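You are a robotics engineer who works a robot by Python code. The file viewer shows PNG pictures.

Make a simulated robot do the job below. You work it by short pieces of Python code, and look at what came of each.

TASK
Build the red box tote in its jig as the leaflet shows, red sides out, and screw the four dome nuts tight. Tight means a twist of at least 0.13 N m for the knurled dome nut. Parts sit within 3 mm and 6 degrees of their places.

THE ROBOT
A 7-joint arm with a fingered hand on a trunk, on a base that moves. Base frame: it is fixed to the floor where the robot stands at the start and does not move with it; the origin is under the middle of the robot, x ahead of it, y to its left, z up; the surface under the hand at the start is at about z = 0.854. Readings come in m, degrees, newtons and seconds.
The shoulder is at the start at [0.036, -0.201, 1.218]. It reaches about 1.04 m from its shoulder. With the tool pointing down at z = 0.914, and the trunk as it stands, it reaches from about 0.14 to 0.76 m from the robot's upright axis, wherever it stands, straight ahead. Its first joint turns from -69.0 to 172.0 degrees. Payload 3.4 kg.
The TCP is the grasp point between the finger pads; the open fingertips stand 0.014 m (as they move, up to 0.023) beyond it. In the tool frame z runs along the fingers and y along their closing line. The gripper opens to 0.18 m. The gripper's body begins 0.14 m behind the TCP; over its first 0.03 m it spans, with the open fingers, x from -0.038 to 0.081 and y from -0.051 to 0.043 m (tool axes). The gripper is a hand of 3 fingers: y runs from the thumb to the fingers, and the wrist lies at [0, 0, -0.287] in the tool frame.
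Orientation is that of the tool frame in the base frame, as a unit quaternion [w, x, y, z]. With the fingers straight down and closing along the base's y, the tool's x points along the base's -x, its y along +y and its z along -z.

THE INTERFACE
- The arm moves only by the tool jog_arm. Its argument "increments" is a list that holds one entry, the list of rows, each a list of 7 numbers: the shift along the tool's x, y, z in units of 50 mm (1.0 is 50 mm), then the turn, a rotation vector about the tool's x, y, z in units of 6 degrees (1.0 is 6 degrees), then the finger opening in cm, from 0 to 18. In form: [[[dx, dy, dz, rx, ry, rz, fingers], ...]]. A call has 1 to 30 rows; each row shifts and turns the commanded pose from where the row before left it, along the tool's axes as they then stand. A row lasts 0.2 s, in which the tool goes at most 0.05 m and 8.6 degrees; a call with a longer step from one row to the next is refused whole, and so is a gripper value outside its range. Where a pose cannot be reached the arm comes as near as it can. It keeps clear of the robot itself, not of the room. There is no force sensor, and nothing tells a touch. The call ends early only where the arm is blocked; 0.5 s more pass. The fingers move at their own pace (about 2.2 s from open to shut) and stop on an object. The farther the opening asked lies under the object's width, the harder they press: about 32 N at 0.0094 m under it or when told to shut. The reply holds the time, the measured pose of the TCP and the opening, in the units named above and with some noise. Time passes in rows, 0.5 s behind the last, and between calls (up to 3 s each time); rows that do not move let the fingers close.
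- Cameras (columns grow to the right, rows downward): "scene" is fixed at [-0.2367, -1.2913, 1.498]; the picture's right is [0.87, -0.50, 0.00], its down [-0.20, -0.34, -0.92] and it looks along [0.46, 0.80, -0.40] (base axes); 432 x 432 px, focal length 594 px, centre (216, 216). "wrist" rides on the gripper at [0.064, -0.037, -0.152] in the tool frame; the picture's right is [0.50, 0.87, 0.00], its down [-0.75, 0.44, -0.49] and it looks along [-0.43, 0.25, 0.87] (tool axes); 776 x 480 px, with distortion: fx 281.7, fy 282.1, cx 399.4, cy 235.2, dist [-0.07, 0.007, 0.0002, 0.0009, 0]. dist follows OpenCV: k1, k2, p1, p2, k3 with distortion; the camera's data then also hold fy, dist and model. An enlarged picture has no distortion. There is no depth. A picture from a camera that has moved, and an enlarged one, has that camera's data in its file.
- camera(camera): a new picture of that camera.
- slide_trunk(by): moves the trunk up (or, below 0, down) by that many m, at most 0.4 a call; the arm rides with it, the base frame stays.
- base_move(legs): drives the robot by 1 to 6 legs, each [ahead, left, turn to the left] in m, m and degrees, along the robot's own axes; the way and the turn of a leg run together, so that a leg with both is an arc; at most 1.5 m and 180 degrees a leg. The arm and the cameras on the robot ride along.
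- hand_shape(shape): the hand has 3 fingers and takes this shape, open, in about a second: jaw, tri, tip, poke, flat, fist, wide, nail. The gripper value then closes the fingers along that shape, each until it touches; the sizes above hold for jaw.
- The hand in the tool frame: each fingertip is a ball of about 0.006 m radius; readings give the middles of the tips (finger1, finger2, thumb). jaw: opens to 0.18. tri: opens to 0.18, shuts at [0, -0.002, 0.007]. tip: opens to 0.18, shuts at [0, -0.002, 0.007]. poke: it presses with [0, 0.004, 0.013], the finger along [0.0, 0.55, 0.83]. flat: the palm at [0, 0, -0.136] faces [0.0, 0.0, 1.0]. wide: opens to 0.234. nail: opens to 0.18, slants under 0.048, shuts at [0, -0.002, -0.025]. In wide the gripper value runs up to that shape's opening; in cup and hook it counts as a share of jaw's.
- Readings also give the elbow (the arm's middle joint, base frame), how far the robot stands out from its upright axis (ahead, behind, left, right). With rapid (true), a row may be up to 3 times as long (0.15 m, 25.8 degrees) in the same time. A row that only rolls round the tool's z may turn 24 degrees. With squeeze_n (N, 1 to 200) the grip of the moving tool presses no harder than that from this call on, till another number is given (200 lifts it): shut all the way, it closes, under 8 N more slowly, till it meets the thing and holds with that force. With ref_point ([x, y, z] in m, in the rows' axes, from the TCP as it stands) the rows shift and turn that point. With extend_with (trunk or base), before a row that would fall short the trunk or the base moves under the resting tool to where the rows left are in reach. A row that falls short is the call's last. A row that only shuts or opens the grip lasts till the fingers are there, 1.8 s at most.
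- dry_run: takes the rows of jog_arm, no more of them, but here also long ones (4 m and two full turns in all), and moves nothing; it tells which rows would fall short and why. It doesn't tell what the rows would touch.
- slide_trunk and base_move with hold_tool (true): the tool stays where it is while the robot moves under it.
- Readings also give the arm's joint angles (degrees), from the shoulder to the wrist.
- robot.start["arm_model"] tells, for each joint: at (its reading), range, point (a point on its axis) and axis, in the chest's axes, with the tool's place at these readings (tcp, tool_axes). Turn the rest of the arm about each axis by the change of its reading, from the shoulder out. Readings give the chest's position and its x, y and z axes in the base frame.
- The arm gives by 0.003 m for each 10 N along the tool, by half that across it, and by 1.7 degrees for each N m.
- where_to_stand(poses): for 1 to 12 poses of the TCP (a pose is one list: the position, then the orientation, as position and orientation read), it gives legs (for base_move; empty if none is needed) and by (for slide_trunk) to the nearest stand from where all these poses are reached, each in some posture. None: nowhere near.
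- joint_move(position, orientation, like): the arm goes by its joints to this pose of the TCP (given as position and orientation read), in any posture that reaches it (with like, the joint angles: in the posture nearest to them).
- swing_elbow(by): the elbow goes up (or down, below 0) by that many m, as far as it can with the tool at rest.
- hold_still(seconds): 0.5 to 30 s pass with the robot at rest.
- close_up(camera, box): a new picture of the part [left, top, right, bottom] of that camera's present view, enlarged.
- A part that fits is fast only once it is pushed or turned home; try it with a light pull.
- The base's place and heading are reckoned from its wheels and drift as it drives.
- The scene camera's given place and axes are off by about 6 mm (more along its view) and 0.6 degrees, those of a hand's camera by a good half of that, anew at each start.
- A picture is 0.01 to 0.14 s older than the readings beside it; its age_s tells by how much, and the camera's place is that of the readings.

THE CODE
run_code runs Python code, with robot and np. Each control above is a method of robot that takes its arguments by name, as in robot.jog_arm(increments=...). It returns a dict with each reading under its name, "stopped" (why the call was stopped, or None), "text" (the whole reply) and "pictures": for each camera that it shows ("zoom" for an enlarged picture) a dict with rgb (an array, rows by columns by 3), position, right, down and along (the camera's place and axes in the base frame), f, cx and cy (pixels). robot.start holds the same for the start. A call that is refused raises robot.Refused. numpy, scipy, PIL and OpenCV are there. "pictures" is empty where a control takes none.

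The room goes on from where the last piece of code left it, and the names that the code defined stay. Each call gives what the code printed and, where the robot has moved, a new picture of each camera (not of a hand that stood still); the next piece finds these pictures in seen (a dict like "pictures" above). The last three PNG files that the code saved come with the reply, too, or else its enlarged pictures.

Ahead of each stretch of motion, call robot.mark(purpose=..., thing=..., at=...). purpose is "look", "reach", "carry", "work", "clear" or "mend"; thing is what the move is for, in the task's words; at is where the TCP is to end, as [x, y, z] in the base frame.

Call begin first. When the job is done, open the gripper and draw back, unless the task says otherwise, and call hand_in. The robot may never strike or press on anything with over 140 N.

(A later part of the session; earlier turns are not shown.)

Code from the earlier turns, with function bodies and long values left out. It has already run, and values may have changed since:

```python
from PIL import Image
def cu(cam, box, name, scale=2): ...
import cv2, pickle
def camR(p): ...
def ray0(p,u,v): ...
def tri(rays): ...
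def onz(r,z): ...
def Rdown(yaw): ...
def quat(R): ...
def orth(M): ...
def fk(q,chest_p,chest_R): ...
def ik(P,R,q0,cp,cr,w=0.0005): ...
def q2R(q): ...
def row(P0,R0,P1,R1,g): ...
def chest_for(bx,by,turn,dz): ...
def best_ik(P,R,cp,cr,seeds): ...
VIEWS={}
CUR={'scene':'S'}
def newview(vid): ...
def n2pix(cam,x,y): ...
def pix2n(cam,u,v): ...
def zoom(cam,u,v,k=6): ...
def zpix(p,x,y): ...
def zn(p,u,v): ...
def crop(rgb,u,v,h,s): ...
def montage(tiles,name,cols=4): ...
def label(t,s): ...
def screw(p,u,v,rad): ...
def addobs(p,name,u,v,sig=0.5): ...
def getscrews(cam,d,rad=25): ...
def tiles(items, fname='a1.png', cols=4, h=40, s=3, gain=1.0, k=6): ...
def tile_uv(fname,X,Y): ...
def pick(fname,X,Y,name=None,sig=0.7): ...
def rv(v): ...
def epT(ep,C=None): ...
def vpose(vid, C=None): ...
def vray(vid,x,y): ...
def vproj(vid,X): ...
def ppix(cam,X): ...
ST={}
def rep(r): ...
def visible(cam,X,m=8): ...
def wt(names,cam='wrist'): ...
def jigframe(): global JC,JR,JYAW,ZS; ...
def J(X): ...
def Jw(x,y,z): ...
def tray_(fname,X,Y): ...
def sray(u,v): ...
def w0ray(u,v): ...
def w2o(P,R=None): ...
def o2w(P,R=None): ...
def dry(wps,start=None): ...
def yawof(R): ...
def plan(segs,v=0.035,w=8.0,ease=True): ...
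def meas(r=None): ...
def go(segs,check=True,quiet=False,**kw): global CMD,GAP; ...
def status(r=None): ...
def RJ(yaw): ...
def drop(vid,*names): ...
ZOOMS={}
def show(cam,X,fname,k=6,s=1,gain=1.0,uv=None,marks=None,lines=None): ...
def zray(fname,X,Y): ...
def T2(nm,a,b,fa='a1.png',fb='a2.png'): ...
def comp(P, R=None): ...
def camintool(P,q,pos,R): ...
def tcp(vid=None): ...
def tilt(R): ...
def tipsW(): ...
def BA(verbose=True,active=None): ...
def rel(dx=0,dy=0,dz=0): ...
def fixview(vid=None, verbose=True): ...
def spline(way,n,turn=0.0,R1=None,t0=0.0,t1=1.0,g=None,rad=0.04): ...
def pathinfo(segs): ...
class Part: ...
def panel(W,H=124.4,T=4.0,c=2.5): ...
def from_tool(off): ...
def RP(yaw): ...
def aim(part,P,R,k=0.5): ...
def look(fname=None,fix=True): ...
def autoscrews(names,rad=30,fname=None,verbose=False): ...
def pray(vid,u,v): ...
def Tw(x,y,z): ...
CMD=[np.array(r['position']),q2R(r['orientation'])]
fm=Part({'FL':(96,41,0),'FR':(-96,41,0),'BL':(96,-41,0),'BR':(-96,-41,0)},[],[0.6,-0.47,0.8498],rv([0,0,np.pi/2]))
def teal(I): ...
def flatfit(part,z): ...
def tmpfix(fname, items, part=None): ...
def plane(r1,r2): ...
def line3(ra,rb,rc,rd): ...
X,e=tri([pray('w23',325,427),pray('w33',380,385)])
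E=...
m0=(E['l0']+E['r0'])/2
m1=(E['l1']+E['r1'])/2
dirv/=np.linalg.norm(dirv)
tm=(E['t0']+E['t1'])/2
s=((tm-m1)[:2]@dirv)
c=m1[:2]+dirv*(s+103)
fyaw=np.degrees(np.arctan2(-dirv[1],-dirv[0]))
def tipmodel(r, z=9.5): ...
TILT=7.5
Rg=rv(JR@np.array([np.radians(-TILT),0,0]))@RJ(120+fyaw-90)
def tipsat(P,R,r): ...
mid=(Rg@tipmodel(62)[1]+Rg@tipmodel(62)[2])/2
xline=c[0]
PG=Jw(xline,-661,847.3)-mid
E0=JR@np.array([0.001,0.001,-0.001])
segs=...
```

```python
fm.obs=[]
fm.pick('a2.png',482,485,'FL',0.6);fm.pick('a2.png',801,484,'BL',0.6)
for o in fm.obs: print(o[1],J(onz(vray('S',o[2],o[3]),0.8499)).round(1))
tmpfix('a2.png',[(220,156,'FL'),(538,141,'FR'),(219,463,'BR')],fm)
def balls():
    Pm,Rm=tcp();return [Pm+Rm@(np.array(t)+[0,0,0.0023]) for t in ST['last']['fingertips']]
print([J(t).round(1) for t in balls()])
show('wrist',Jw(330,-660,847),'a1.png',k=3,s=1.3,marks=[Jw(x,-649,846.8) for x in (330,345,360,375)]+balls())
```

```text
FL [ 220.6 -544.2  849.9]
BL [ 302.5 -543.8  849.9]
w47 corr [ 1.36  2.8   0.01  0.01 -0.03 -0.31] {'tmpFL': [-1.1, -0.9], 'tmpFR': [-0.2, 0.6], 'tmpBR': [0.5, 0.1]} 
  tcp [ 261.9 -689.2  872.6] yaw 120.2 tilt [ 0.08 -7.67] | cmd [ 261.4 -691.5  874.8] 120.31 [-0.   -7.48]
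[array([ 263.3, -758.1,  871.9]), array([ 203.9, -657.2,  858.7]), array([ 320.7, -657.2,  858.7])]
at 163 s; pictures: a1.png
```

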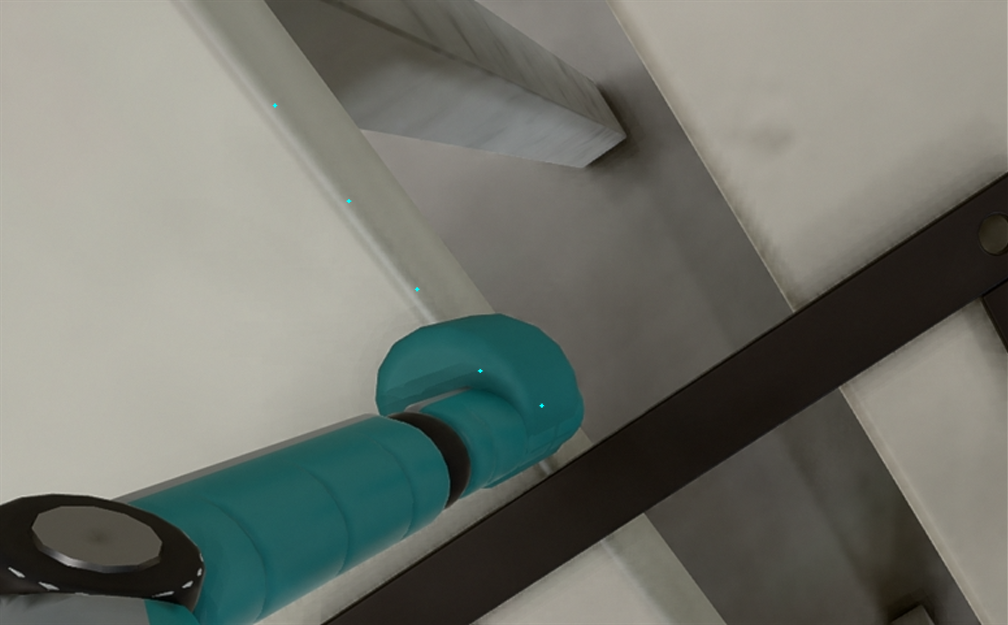

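```python
r=go([dict(P=rel(0,-1.2,-11.6),n=4),dict(g=7.9,n=1),dict(g=7.9,n=2)],squeeze_n=25)
look()
print([J(t).round(1) for t in balls()])
fm.P=Jw(261.8,-641,849.9)
fm.tiles([(k,'wrist') for k in ('FL','FR','BR')]+[('FL','scene'),('BL','scene')],'a2.png',cols=3,h=80,sc=2,gain=1.6)
show('scene',Jw(260,-620,860),'a1.png',k=3.5,s=2,gain=1.3,marks=balls())
```

```text
t 167.1 jig [ 260.7 -691.7  863.3] yaw 120.42 err mm [-0.7  1.   0.1] err deg [-0.19 -0.03  0.1 ] gap 0.0887 q [69.1, 61.7, -91.6, 52.9, -94.3, 67.6, -29.2] 
   tips [[26.4, 15.8, 5.7], [-51.0, 33.8, 6.9], [-0.3, -56.0, 6.9]] base [-0.0011, -0.1424, -0.3] chest [0.0037, -0.1509, 1.3692]
w48 corr [0. 0. 0. 0. 0. 0.] {} 
  tcp [ 261.2 -691.8  862.4] yaw 120.38 tilt [ 0.09 -7.64] | cmd [ 261.4 -692.7  863.2] 120.31 [-0.   -7.48]
[array([ 260.9, -723.3,  858.6]), array([ 206.4, -666.1,  849.6]), array([ 309.5, -664.8,  849.6])]
at 167 s; pictures: scene, wrist, a2.png, a1.png
```

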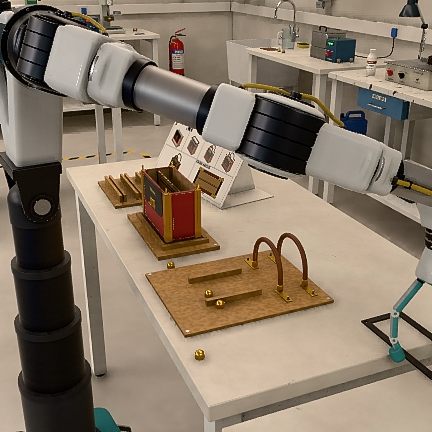

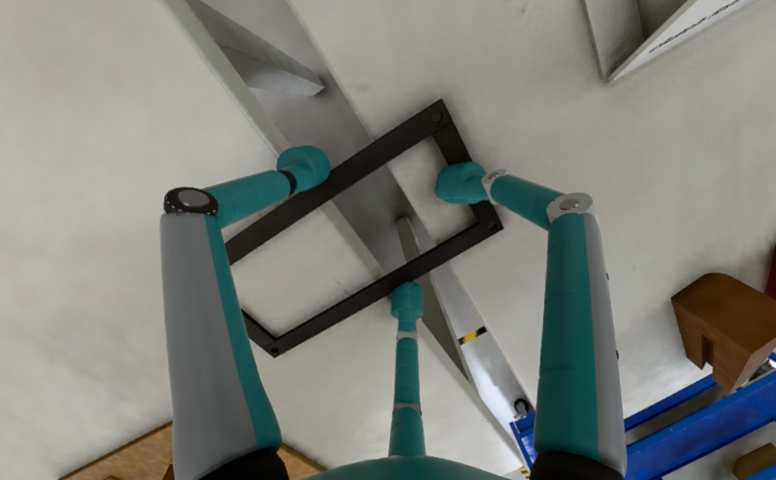

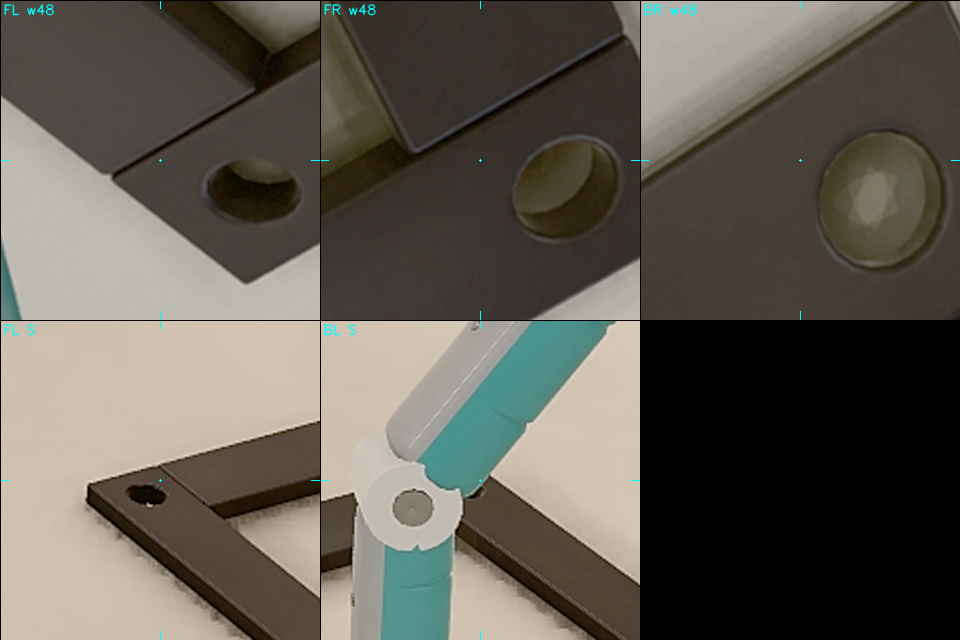

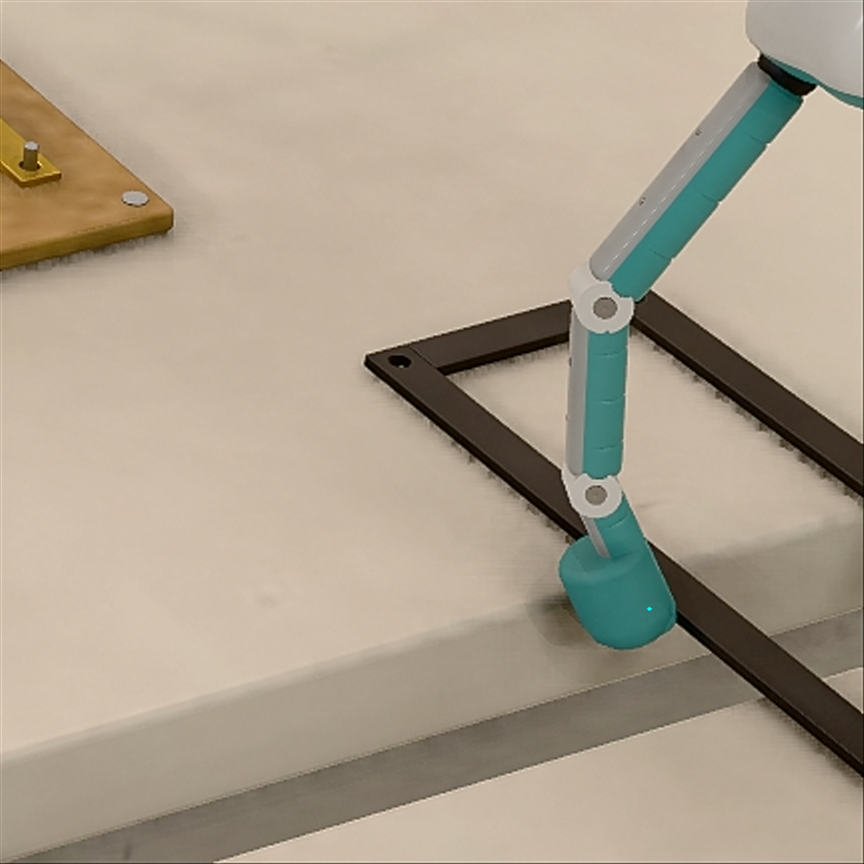

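```python
fm.obs=[]
for xy,k in [((253,190),'FL'),((568,188),'FR'),((882,199),'BR')]: fm.pick('a2.png',*xy,k,1.2)
fm.pick('a2.png',147,495,'FL',0.6)
print('FL by scene',J(onz(vray('S',*fm.obs[-1][2:4]),0.8499)))
sc=fm.obs.pop();fm.fit(0.01,5);fm.attach();print('in hand',fm.Pi*1000)
print('balls in the frame',[((t-fm.P)@fm.R*1000).round(1) for t in balls()])
old=VIEWS[CUR['wrist']]['rgb'];new=robot.camera(camera='wrist')['pictures']['wrist']['rgb']
Image.fromarray(np.vstack([old[90:330,150:650],new[90:330,150:650]])).resize((1000,960),Image.LANCZOS).save('a1.png')
```

```text
FL by scene [ 215.982  -547.9429  849.9   ]
fit [('w48', 'FL', [0.0, 0.0]), ('w48', 'FR', [-0.0, 0.0]), ('w48', 'BR', [0.0, -0.0])] 
 moved [-4.6 -3.   0.7] [-0.36  0.58  0.64] sd [0.25 0.43 1.62 0.59 1.76 0.25]
 part at [ 257.2 -644.   850.6] yaw 90.74 tiltY 0.58 tiltX -0.36 {'FL': [215.0, -548.6, 850.4], 'FR': [217.4, -740.6, 851.6], 'BL': [296.9, -547.5, 849.6], 'BR': [299.4, -739.5, 850.8]}
in hand [-44.2967 -21.0312   5.3547]
balls in the frame [array([-79.4,  -2.6,   7.5]), array([-21.4,  51. ,  -1.6]), array([-21.5, -52.1,  -0.6])]
at 167 s; pictures: a1.png
```

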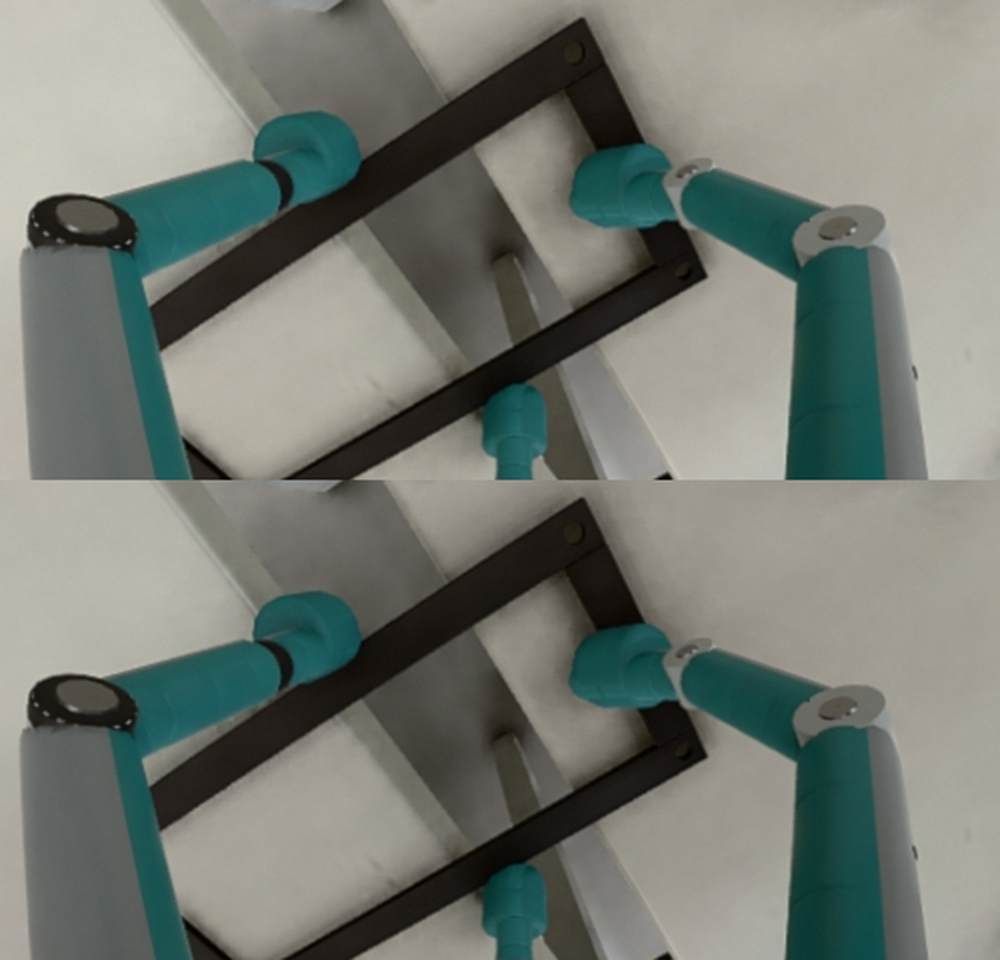

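```python
robot.mark(purpose='carry',thing='top frame',at=w2o(Tw(0,-50,1010)).tolist())
r=go([dict(P=rel(0,3,15),n=4)])
look();fm.follow();fm.info()
fm.tiles([(k,'wrist') for k in ('FL','FR','BR')],'a2.png',cols=3,h=110,sc=1.5,gain=1.6)
show('scene',Jw(260,-620,860),'a1.png',k=3.5,s=2,gain=1.3,marks=[fm.w(k) for k in fm.key])
```

```text
t 168.6 jig [ 260.8 -689.3  877.8] yaw 120.42 err mm [-0.6  0.4 -0.4] err deg [-0.19 -0.03  0.1 ] gap 0.0774 q [70.6, 62.6, -91.4, 54.9, -95.0, 69.3, -28.3] 
   tips [[1.4, 1.6, -2.5], [-40.9, 40.1, 5.3], [-0.2, -52.7, 6.1]] base [-0.0011, -0.1424, -0.3] chest [0.0038, -0.1509, 1.3691]
w49 corr [0. 0. 0. 0. 0. 0.] {} 
  tcp [ 262.5 -689.2  876.5] yaw 120.3 tilt [ 0.03 -7.69] | cmd [ 261.4 -689.7  878.2] 120.31 [-0.   -7.48]
 part at [ 258.5 -641.5  864.6] yaw 90.65 tiltY 0.62 tiltX -0.41 {'FL': [216.5, -545.9, 864.4], 'FR': [218.6, -737.9, 865.7], 'BL': [298.5, -545.0, 863.5], 'BR': [300.6, -737.0, 864.8]}
at 169 s; pictures: scene, wrist, a2.png, a1.png
```

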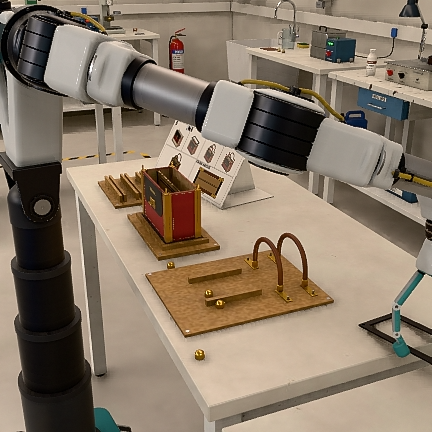

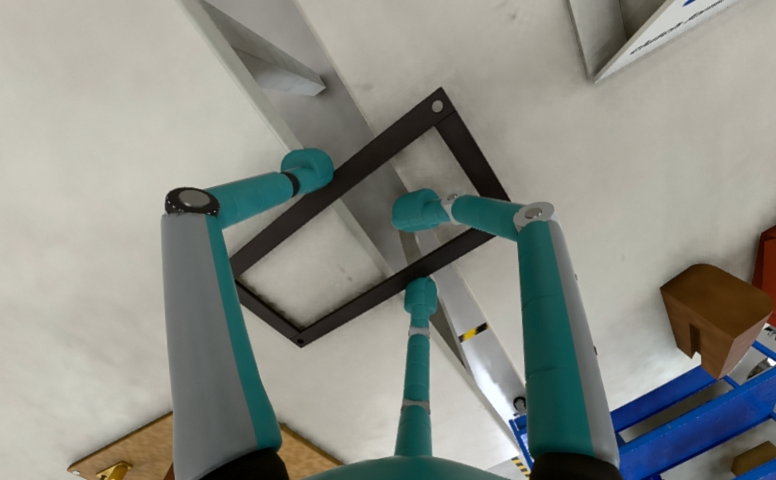

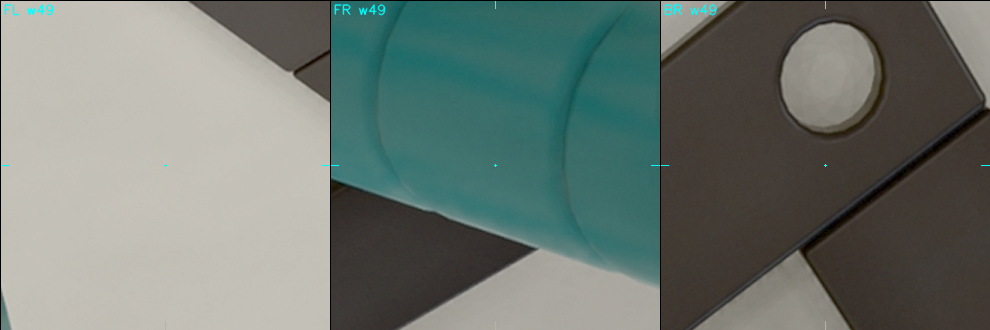

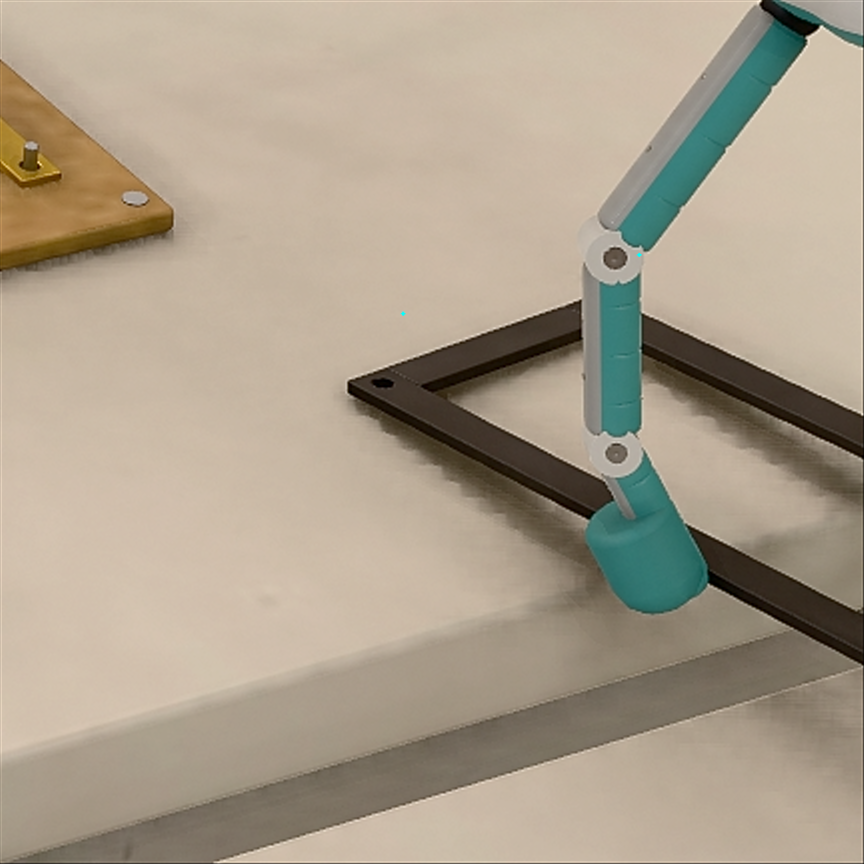

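```python
look(fix=False)
tiles([('FL','wrist',(301,342)),('BR','wrist',(437,106)),('cBL','wrist',(236,279)),('FL','scene',n2pix('scene',*zn(ZOOMS['a1.png'][0],383/2,383/2)))],'a2.png',cols=2,h=110,s=2,gain=1.6)
show('wrist',None,'a1.png',k=2.2,s=1.5,gain=1.5,uv=(400,215))
```

```text
at 169 s; pictures: a2.png, a1.png
```

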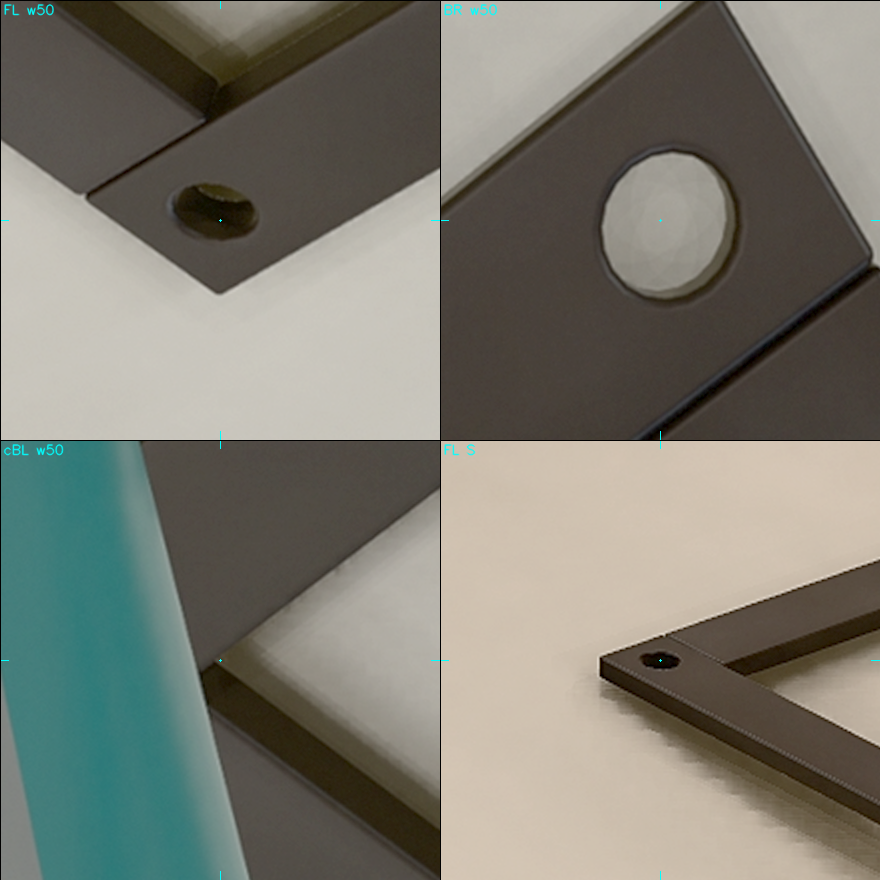

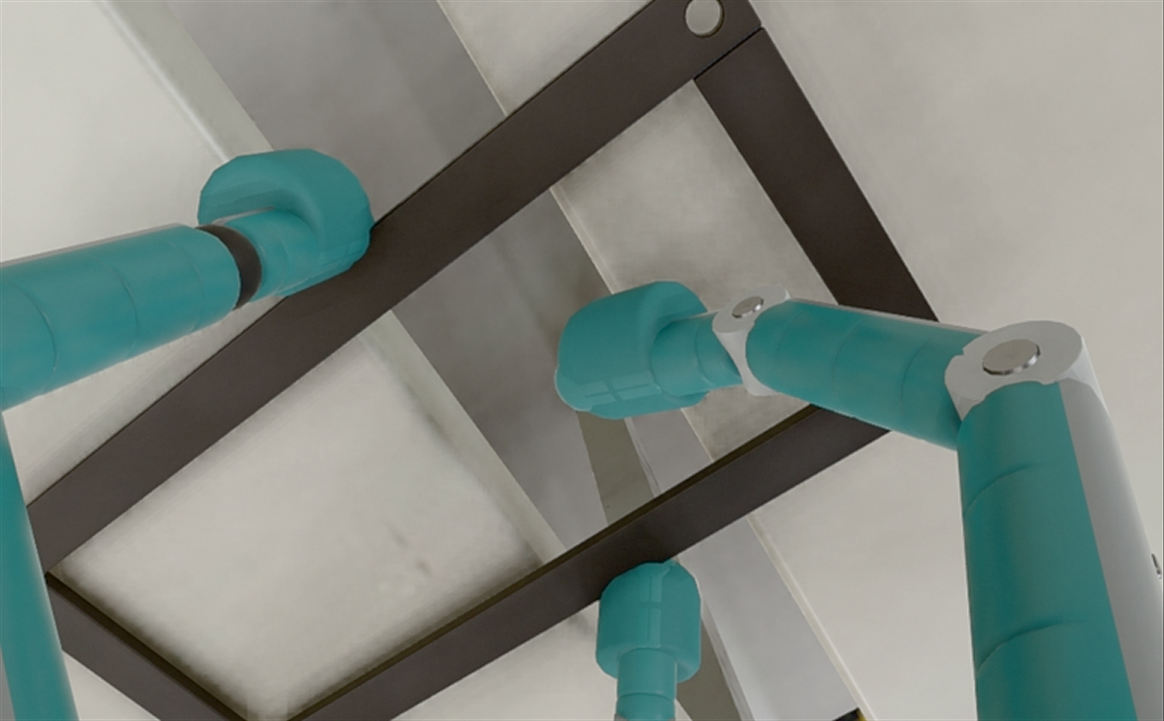

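```python
for sa,na in ((1,'L'),(-1,'R')):
    for sn,nn in ((1,'F'),(-1,'B')):
        fm.m['o'+nn+na]=np.array([sa*103,sn*48,0.]);fm.m['i'+nn+na]=np.array([sa*89,sn*34,0.]);fm.m['j'+nn+na]=np.array([sa*103,sn*34,0.])
fm.obs=[]
for xy,k,sg in [((215,211),'FL',1),((219,294),'oFL',1),((206,120),'iFL',1.5),((670,225),'BR',1),((873,262),'jBR',1.5),((660,660),'FL',0.6)]: fm.pick('a2.png',*xy,k,sg)
fm.pickz('a1.png',694,79,'iBR',1.5);fm.pickz('a1.png',45,572,'iBL',2)
fm.fit(0.02,15);fm.attach()
print('balls in the frame',[((t-fm.P)@fm.R*1000).round(1) for t in balls()])
print({k:J(fm.w(k)).round(1) for k in ('oFL','oBL','oFR','oBR')})
```

```text
fit [('w50', 'FL', [-0.8, -0.2]), ('w50', 'oFL', [-1.0, 3.0]), ('w50', 'iFL', [1.3, -0.8]), ('w50', 'BR', [-0.5, 0.5]), ('w50', 'jBR', [1.5, -0.9]), ('S', 'FL', [0.4, 4.5]), ('w50', 'iBR', [-0.8, -0.1]), ('w50', 'iBL', [-0.8, 0.6])] 
 moved [-3.9 -6.3 -2. ] [-7.43  0.91  5.84] sd [0.21 0.25 1.14 0.79 0.73 0.11]
 part at [ 254.7 -647.8  862.6] yaw 96.53 tiltY 1.10 tiltX -7.93 {'FL': [203.0, -557.8, 851.1], 'FR': [224.9, -746.8, 877.0], 'BL': [284.5, -548.8, 848.3], 'BR': [306.3, -737.8, 874.2]}
balls in the frame [array([-45.4,  -1.9,   8.3]), array([-22. ,  50.2,  -0.5]), array([-22.3, -51.2,   0.8])]
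{'oFL': array([ 195.3, -551.7,  850.4]), 'oBL': array([ 290.6, -541.1,  847.1]), 'oFR': array([ 218.7, -754.5,  878.2]), 'oBR': array([ 314.1, -743.9,  874.9])}
at 169 s; pictures: none, as the robot has not moved
```

```python
def about(piv,axis,deg,shift=(0,0,0),yaw=0.0):
    # commanded pose turned about an axis through piv (world), then about the vertical, then shifted (jig mm)
    Pw,Rw=o2w(*CMD);Rr=rv([0,0,np.radians(yaw)])@rv(np.asarray(axis)*np.radians(deg))
    return dict(P=piv+Rr@(Pw-piv)+JR@np.array(shift)/1000,R=Rr@Rw)
b=balls();piv=(b[1]+b[2])/2;ax=(b[2]-b[1]);ax/=np.linalg.norm(ax);print(J(piv),ax@JR)
robot.mark(purpose='carry',thing='top frame',at=w2o(Tw(0,-50,1010)).tolist())
segs=[]
for i in range(1,17):
    s=i/16;s=s*s*(3-2*s)*0.5+s*0.5
    segs.append(dict(**about(piv,ax,20*max(0,(s-0.3)/0.7),(30*s,115*s,2*s),-6.5*s),n=1,ease=False))
pathinfo(segs)
r=go(segs)
look()
show('scene',Jw(280,-530,880),'a1.png',k=3.5,s=2,gain=1.3,marks=balls())
```

```text
[ 257.6924 -669.5101  865.7385] [ 0.9938  0.1093 -0.0222]
rows 16 max step 8.840147565227637 max turn 2.2929413770637543
[([262, -685, 878], 120), ([264, -680, 878], 120), ([265, -674, 878], 119), ([267, -666, 879], 119), ([269, -658, 879], 119), ([271, -650, 878], 118), ([273, -642, 878], 117), ([275, -634, 877], 117), ([277, -625, 876], 116), ([279, -617, 876], 116), ([282, -608, 875], 115), ([283, -601, 874], 115), ([285, -594, 874], 114), ([287, -587, 873], 114), ([288, -582, 873], 114), ([289, -578, 872], 114)]
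t 172.4 jig [ 289.6 -577.7  872. ] yaw 113.71 err mm [ 0.7  0.3 -0.4] err deg [-0.07 -0.19 -0.06] gap 0.0789 q [64.3, 56.0, -83.2, 45.6, -77.1, 71.3, -31.8] 
   tips [[7.2, 4.6, 0.2], [-42.0, 40.3, 7.2], [-0.2, -52.7, 6.1]] base [-0.0011, -0.1424, -0.3] chest [0.0041, -0.1506, 1.3692]
jBR area ratio 0.21 dropped; w51 corr [ 1.05  0.24 -0.47 -0.01 -0.03 -0.03] {'tBR': [-0.1, -0.1]} 
  tcp [ 290.5 -577.8  870.4] yaw 113.74 tilt [-0.65 12.36] | cmd [ 288.9 -578.   872.4] 113.75 [-0.75 12.45]
at 172 s; pictures: scene, wrist, a1.png
```

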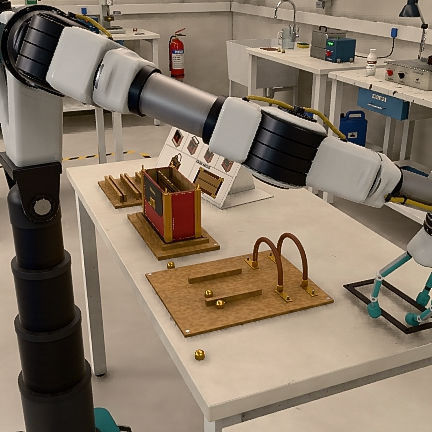

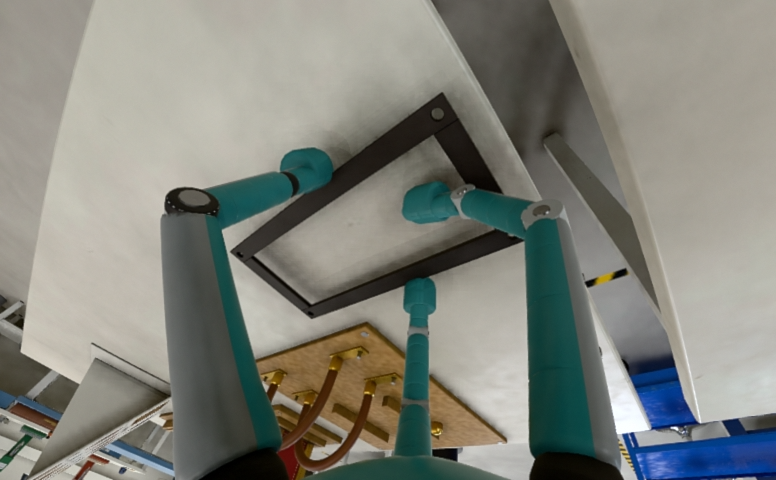

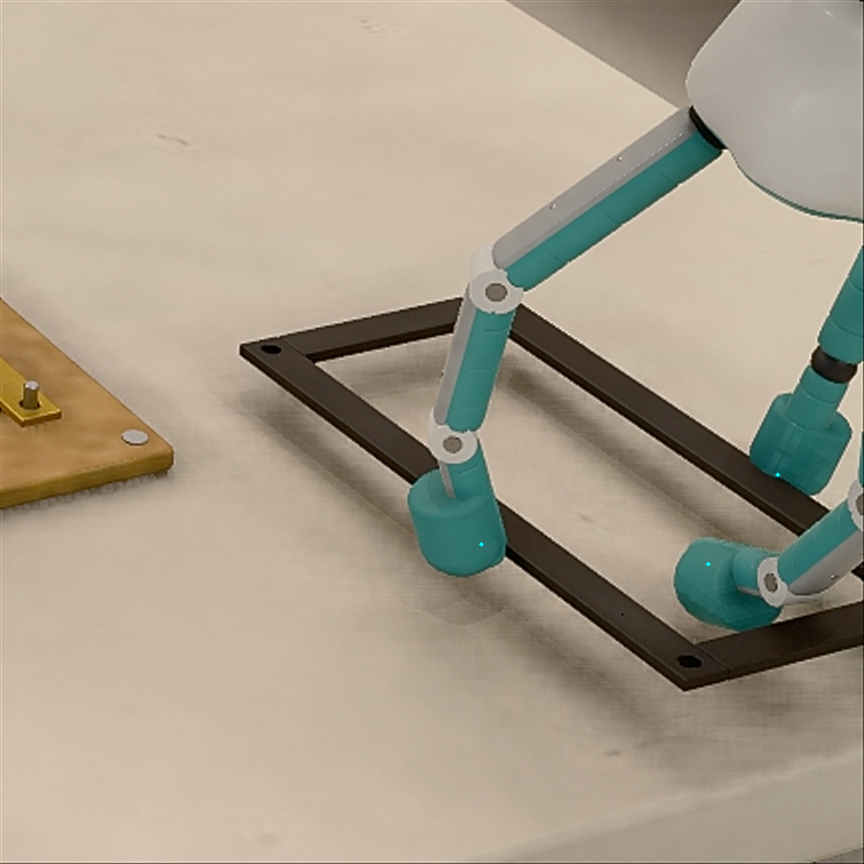

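```python
print({k:np.round(np.array(v)*1000,1).tolist() for k,v in fm.m.items()})
print(len(fm.obs),fm.key,CUR)
pw=robot.camera(camera='wrist')['pictures']['wrist']
Image.fromarray(cv2.resize(pw['rgb'],None,fx=1.6,fy=1.6,interpolation=cv2.INTER_CUBIC)).save('a1.png')
ps=robot.camera(camera='scene')['pictures']['scene']
Image.fromarray(cv2.resize(ps['rgb'],None,fx=2,fy=2,interpolation=cv2.INTER_CUBIC)).save('a2.png')
status()
```

```text
{'FL': [96000.0, 41000.0, 0.0], 'FR': [-96000.0, 41000.0, 0.0], 'BL': [96000.0, -41000.0, 0.0], 'BR': [-96000.0, -41000.0, 0.0], 'oFL': [103000.0, 48000.0, 0.0], 'iFL': [89000.0, 34000.0, 0.0], 'jFL': [103000.0, 34000.0, 0.0], 'oBL': [103000.0, -48000.0, 0.0], 'iBL': [89000.0, -34000.0, 0.0], 'jBL': [103000.0, -34000.0, 0.0], 'oFR': [-103000.0, 48000.0, 0.0], 'iFR': [-89000.0, 34000.0, 0.0], 'jFR': [-103000.0, 34000.0, 0.0], 'oBR': [-103000.0, -48000.0, 0.0], 'iBR': [-89000.0, -34000.0, 0.0], 'jBR': [-103000.0, -34000.0, 0.0]}
8 ['FL', 'FR', 'BL', 'BR'] {'scene': 'S', 'wrist': 'w51'}
t 172.4 jig [ 289.6 -577.7  872. ] yaw 113.71 err mm [ 0.7  0.3 -0.4] err deg [-0.07 -0.19 -0.06] gap 0.0789 q [64.3, 56.0, -83.2, 45.6, -77.1, 71.3, -31.8] 
   tips [[7.2, 4.6, 0.2], [-42.0, 40.3, 7.2], [-0.2, -52.7, 6.1]] base [-0.0011, -0.1424, -0.3] chest [0.0041, -0.1506, 1.3692]
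at 172 s; pictures: a1.png, a2.png
```

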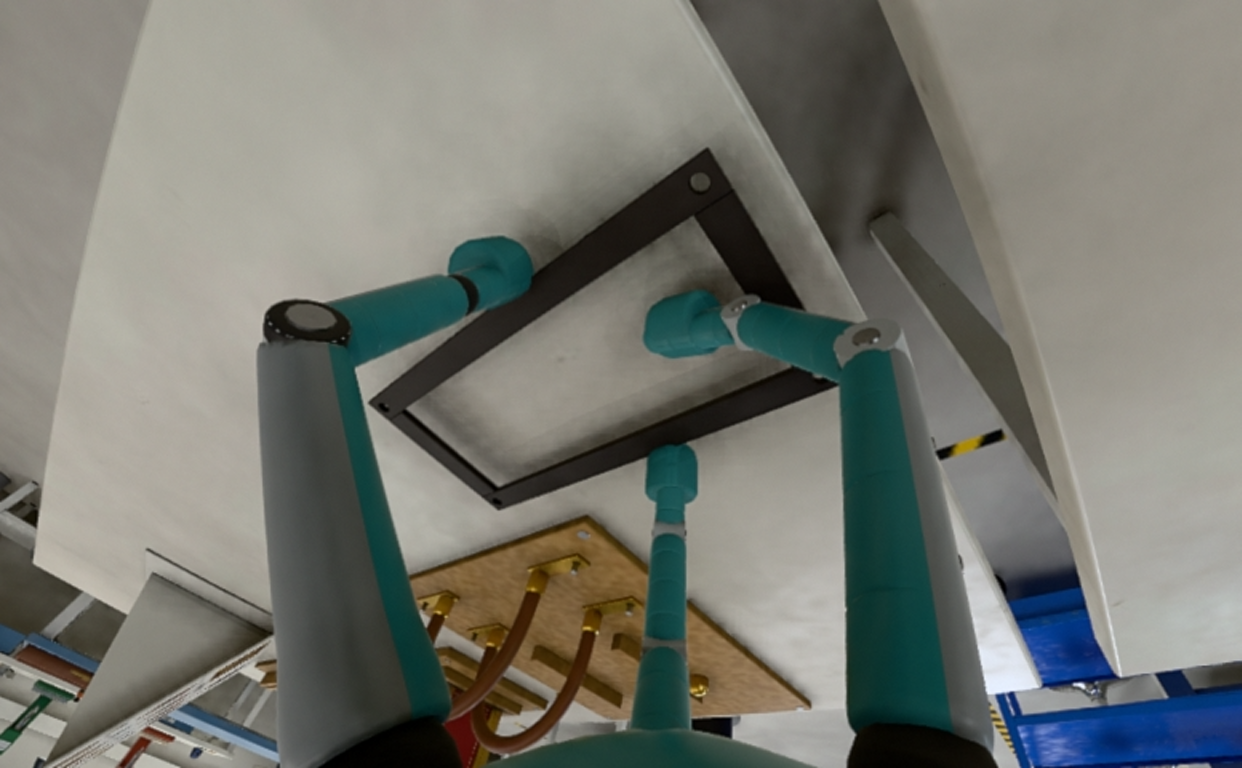

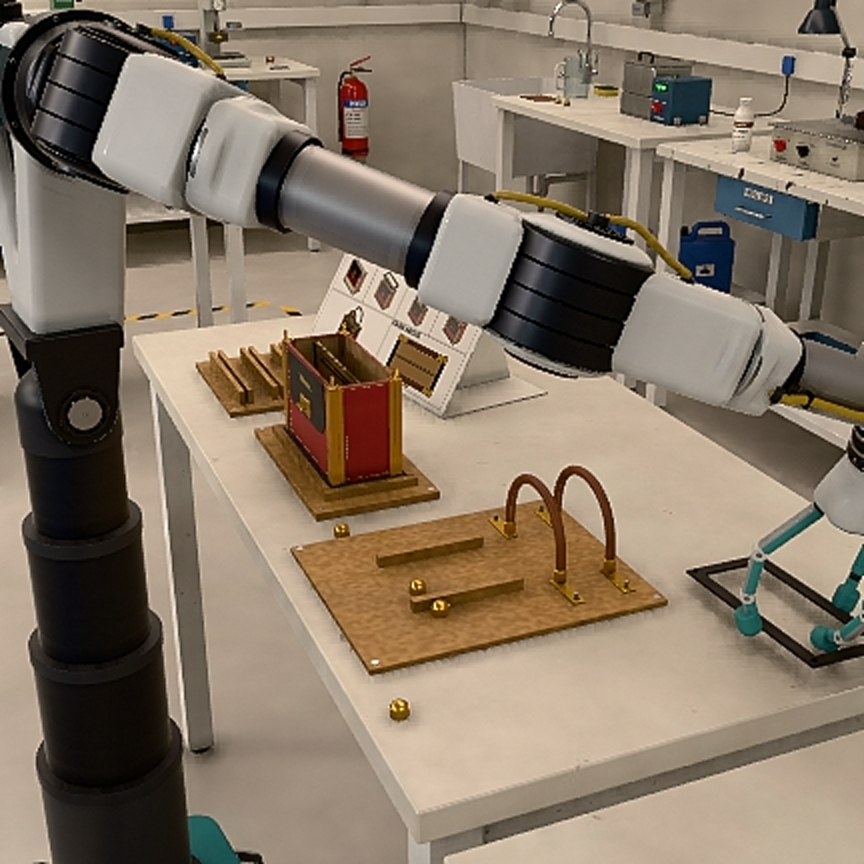

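```python
tiles([('BR','wrist',(437.5,114)),('BL','wrist',(240,254.5)),('FL','wrist',(311,313)),('FR','wrist',(512,234)),('FL','scene',(351,286)),('FR','scene',(409,329))],'a1.png',cols=3,h=60,s=3,gain=1.6)
```

```text
at 172 s; pictures: a1.png
```

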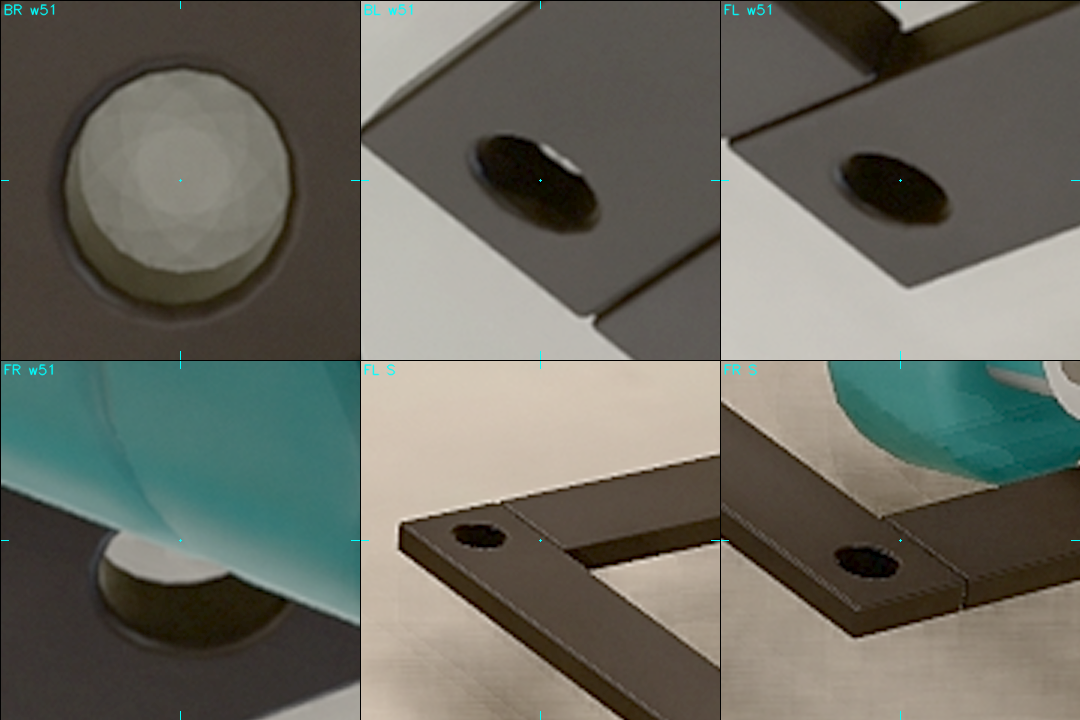

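```python
fm.obs=[]
fm.P=Jw(288,-533,868);fm.R=RP(90)
fm.pick('a1.png',179,186,'BR');fm.pick('a1.png',536,184,'BL');fm.pick('a1.png',895,189,'FL');fm.pick('a1.png',908,288,'oFL');fm.pick('a1.png',194,583,'FR',2.5)
fm.pick('a1.png',479,535,'FL');fm.pick('a1.png',866,561,'FR');fm.pick('a1.png',400,523,'oFL');fm.pick('a1.png',857,611,'oFR')
fm.fit(0.03,20)
fm.attach()
for k in ['FL','FR','BL','BR']: print(k,J(fm.w(k)).round(1))
for b in balls(): print('ball jig',J(b).round(1),'in frame',((b-fm.P)@fm.R*1000).round(1))
```

```text
fit [('w51', 'BR', [-0.0, -0.3]), ('w51', 'BL', [-1.2, -0.8]), ('w51', 'FL', [0.4, -0.8]), ('w51', 'oFL', [0.6, 1.3]), ('w51', 'FR', [1.5, -1.5]), ('S', 'FL', [-0.0, 0.6]), ('S', 'FR', [-0.8, -0.3]), ('S', 'oFL', [-1.9, -0.4]), ('S', 'oFR', [-1.4, -1.1])] 
 moved [ 0.4  0.6 -0.3] [-2.3   0.18 -0.48] sd [0.05 0.08 0.14 0.06 0.11 0.03]
 part at [ 288.4 -532.4  867.7] yaw 89.52 tiltY 0.19 tiltX -2.30 {'FL': [248.2, -436.2, 863.9], 'FR': [246.6, -628.0, 871.7], 'BL': [330.2, -436.9, 863.7], 'BR': [328.6, -628.7, 871.4]}
FL [ 248.2 -436.2  863.9]
FR [ 246.6 -628.   871.7]
BL [ 330.2 -436.9  863.7]
BR [ 328.6 -628.7  871.4]
ball jig [ 289.1 -585.5  866.2] in frame [-52.9  -1.1  -3.6]
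ball jig [ 236.8 -553.7  866.7] in frame [-21.6  51.4  -2. ]
ball jig [ 338.7 -555.4  866.2] in frame [-22.4 -50.5  -2.2]
at 172 s; pictures: none, as the robot has not moved
```

```python
A=aim(fm,Tw(0,0,1032),RP(90),k=0)
print(J(A['P']).round(1),yawof(A['R'])-JYAW,tilt(A['R']))
robot.mark(purpose='carry',thing='top frame',at=w2o(A['P']).tolist() if not isinstance(w2o(A['P']),tuple) else w2o(A['P'])[0].tolist())
r=go([dict(P=rel(-5,5,105),R=A['R'],n=10)])
look();fm.follow()
fm.tiles([('wrist',k) for k in ['BR','BL','FL','FR']]+[('scene',k) for k in ['FL','FR']],'a1.png',cols=3,h=60,sc=3,gain=1.6) if False else None
tiles([(k,c,ppix(c,fm.w(k))) for c,k in [('wrist','BR'),('wrist','BL'),('wrist','FL'),('wrist','FR'),('scene','FL'),('scene','FR')]],'a1.png',cols=3,h=60,s=3,gain=1.6)
```

```text
[   2.4  -44.6 1032.9] 114.47074944396971 [-0.59 14.6 ]
t 175.1 jig [ 283.5 -571.7  976.3] yaw 114.61 err mm [-0.4  1.4 -1.1] err deg [-0.01  0.04  0.15] gap 0.0766 q [75.1, 62.9, -85.8, 56.1, -76.0, 79.5, -26.5] 
   tips [[-2.5, -1.2, -4.8], [-39.3, 40.2, 6.5], [-0.2, -52.7, 6.1]] base [-0.0012, -0.1424, -0.3] chest [0.0036, -0.1501, 1.3653]
w52 corr [ 0.37 -1.09  0.17  0.    0.    0.03] {'tFL': [0.5, -0.4], 'tBL': [-0.4, -0.5], 'tBR': [0.1, 0.1], 'jFR': [0.0, 0.8]} 
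  tcp [ 284.4 -572.6  975.3] yaw 114.53 tilt [-0.81 14.45] | cmd [ 283.9 -573.   977.4] 114.47 [-0.59 14.6 ]
at 175 s; pictures: scene, wrist, a1.png
```

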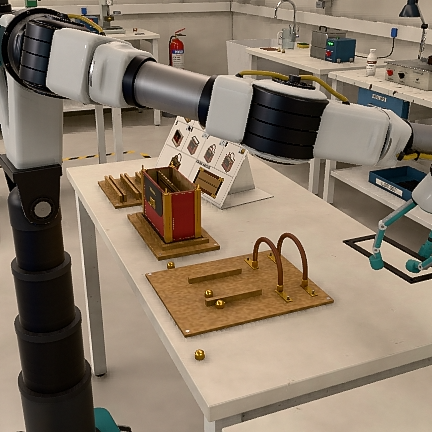

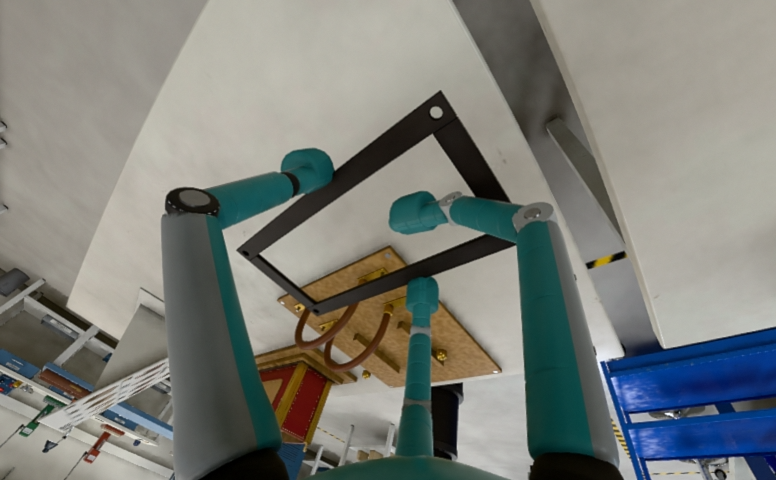

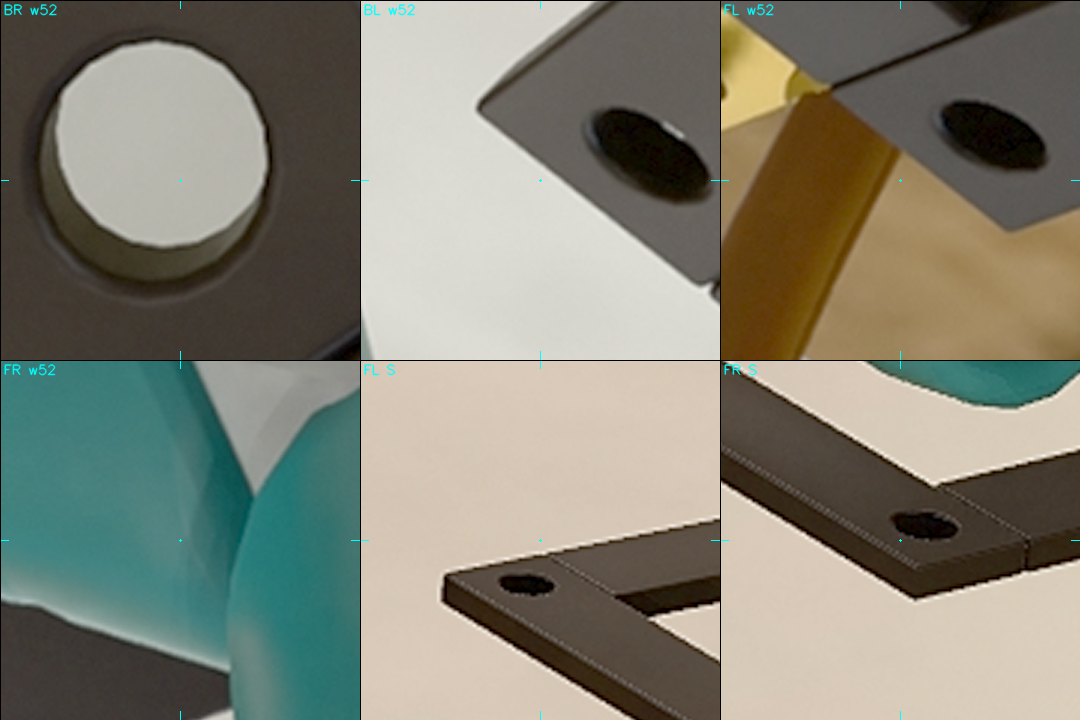

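```python
fm.obs=[]
fm.pick('a1.png',155,161,'BR');fm.pick('a1.png',650,155,'BL');fm.pick('a1.png',993,136,'FL');fm.pick('a1.png',1011,232,'oFL');fm.pick('a1.png',478,107,'oBL')
fm.pick('a1.png',526,584,'FL');fm.pick('a1.png',925,525,'FR');fm.pick('a1.png',444,576,'oFL');fm.pick('a1.png',918,570,'oFR')
fm.fit(0.01,10)
fm.attach()
for b in balls(): print('ball jig',J(b).round(1),'in frame',((b-fm.P)@fm.R*1000).round(1))
```

```text
fit [('w52', 'BR', [-0.0, 0.0]), ('w52', 'BL', [0.8, -1.1]), ('w52', 'FL', [1.1, -0.7]), ('w52', 'oFL', [0.5, 1.6]), ('w52', 'oBL', [-3.4, -0.3]), ('S', 'FL', [-0.1, 0.7]), ('S', 'FR', [-0.1, 0.3]), ('S', 'oFL', [-2.1, -0.9]), ('S', 'oFR', [-0.1, -0.5])] 
 moved [-0.8 -1.1 -1.2] [-2.    0.19  1.19] sd [0.05 0.08 0.12 0.05 0.09 0.02]
 part at [ 281.  -528.3  973.1] yaw 91.30 tiltY 0.36 tiltX -2.15 {'FL': [237.8, -433.3, 969.8], 'FR': [242.2, -625.1, 977.0], 'BL': [319.8, -431.4, 969.2], 'BR': [324.2, -623.2, 976.4]}
ball jig [ 284.5 -570.5  978.5] in frame [-42.5  -2.5   3.8]
ball jig [ 231.7 -551.4  972.5] in frame [-22.   49.9  -1.8]
ball jig [ 332.4 -549.5  972. ] in frame [-22.4 -50.9  -1.6]
at 175 s; pictures: none, as the robot has not moved
```

```python
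A=aim(fm,Tw(0,0,1040),RP(90),k=0)
print(J(A['P']).round(1),yawof(A['R'])-JYAW,tilt(A['R']))
P0=J(o2w(CMD[0]))
segs=spline([Jw(P0[0]-60,P0[1]+110,1048),Jw(J(A['P'])[0]+25,J(A['P'])[1]-45,1052),A['P']],22,R1=A['R'],t0=0,t1=0.7,rad=0.06)
r=go(segs)
look();fm.follow()
tiles([(k,c,ppix(c,fm.w(k))) for c,k in [('wrist','BR'),('wrist','BL'),('wrist','FL'),('scene','FL'),('scene','FR'),('scene','BR')]],'a1.png',cols=3,h=60,s=3,gain=1.6)
```

```text
[   2.3  -43.6 1040.6] 113.54960735371029 [-0.08 16.53]
t 181.0 jig [   2.3  -43.1 1039.5] yaw 113.58 err mm [ 0.1  0.5 -1.1] err deg [0.2  0.08 0.03] gap 0.0845 q [80.8, 27.6, -87.8, 115.5, -99.8, 74.7, 72.3] 
   tips [[18.0, 10.5, 4.2], [-48.9, 35.6, 8.0], [0.5, -54.0, 7.0]] base [-0.0011, -0.1424, -0.3] chest [0.0052, -0.1452, 1.3687]
jFR area ratio 0.8 dropped; w53 corr [ 0.21 -0.53 -0.73 -0.04 -0.01  0.03] {'tFL': [-0.0, -0.1], 'rBR': [0.1, -0.0]} 
  tcp [   2.5  -43.4 1038.4] yaw 113.48 tilt [-0.1  16.81] | cmd [   2.3  -43.6 1040.6] 113.55 [-0.08 16.53]
at 181 s; pictures: scene, wrist, a1.png
```

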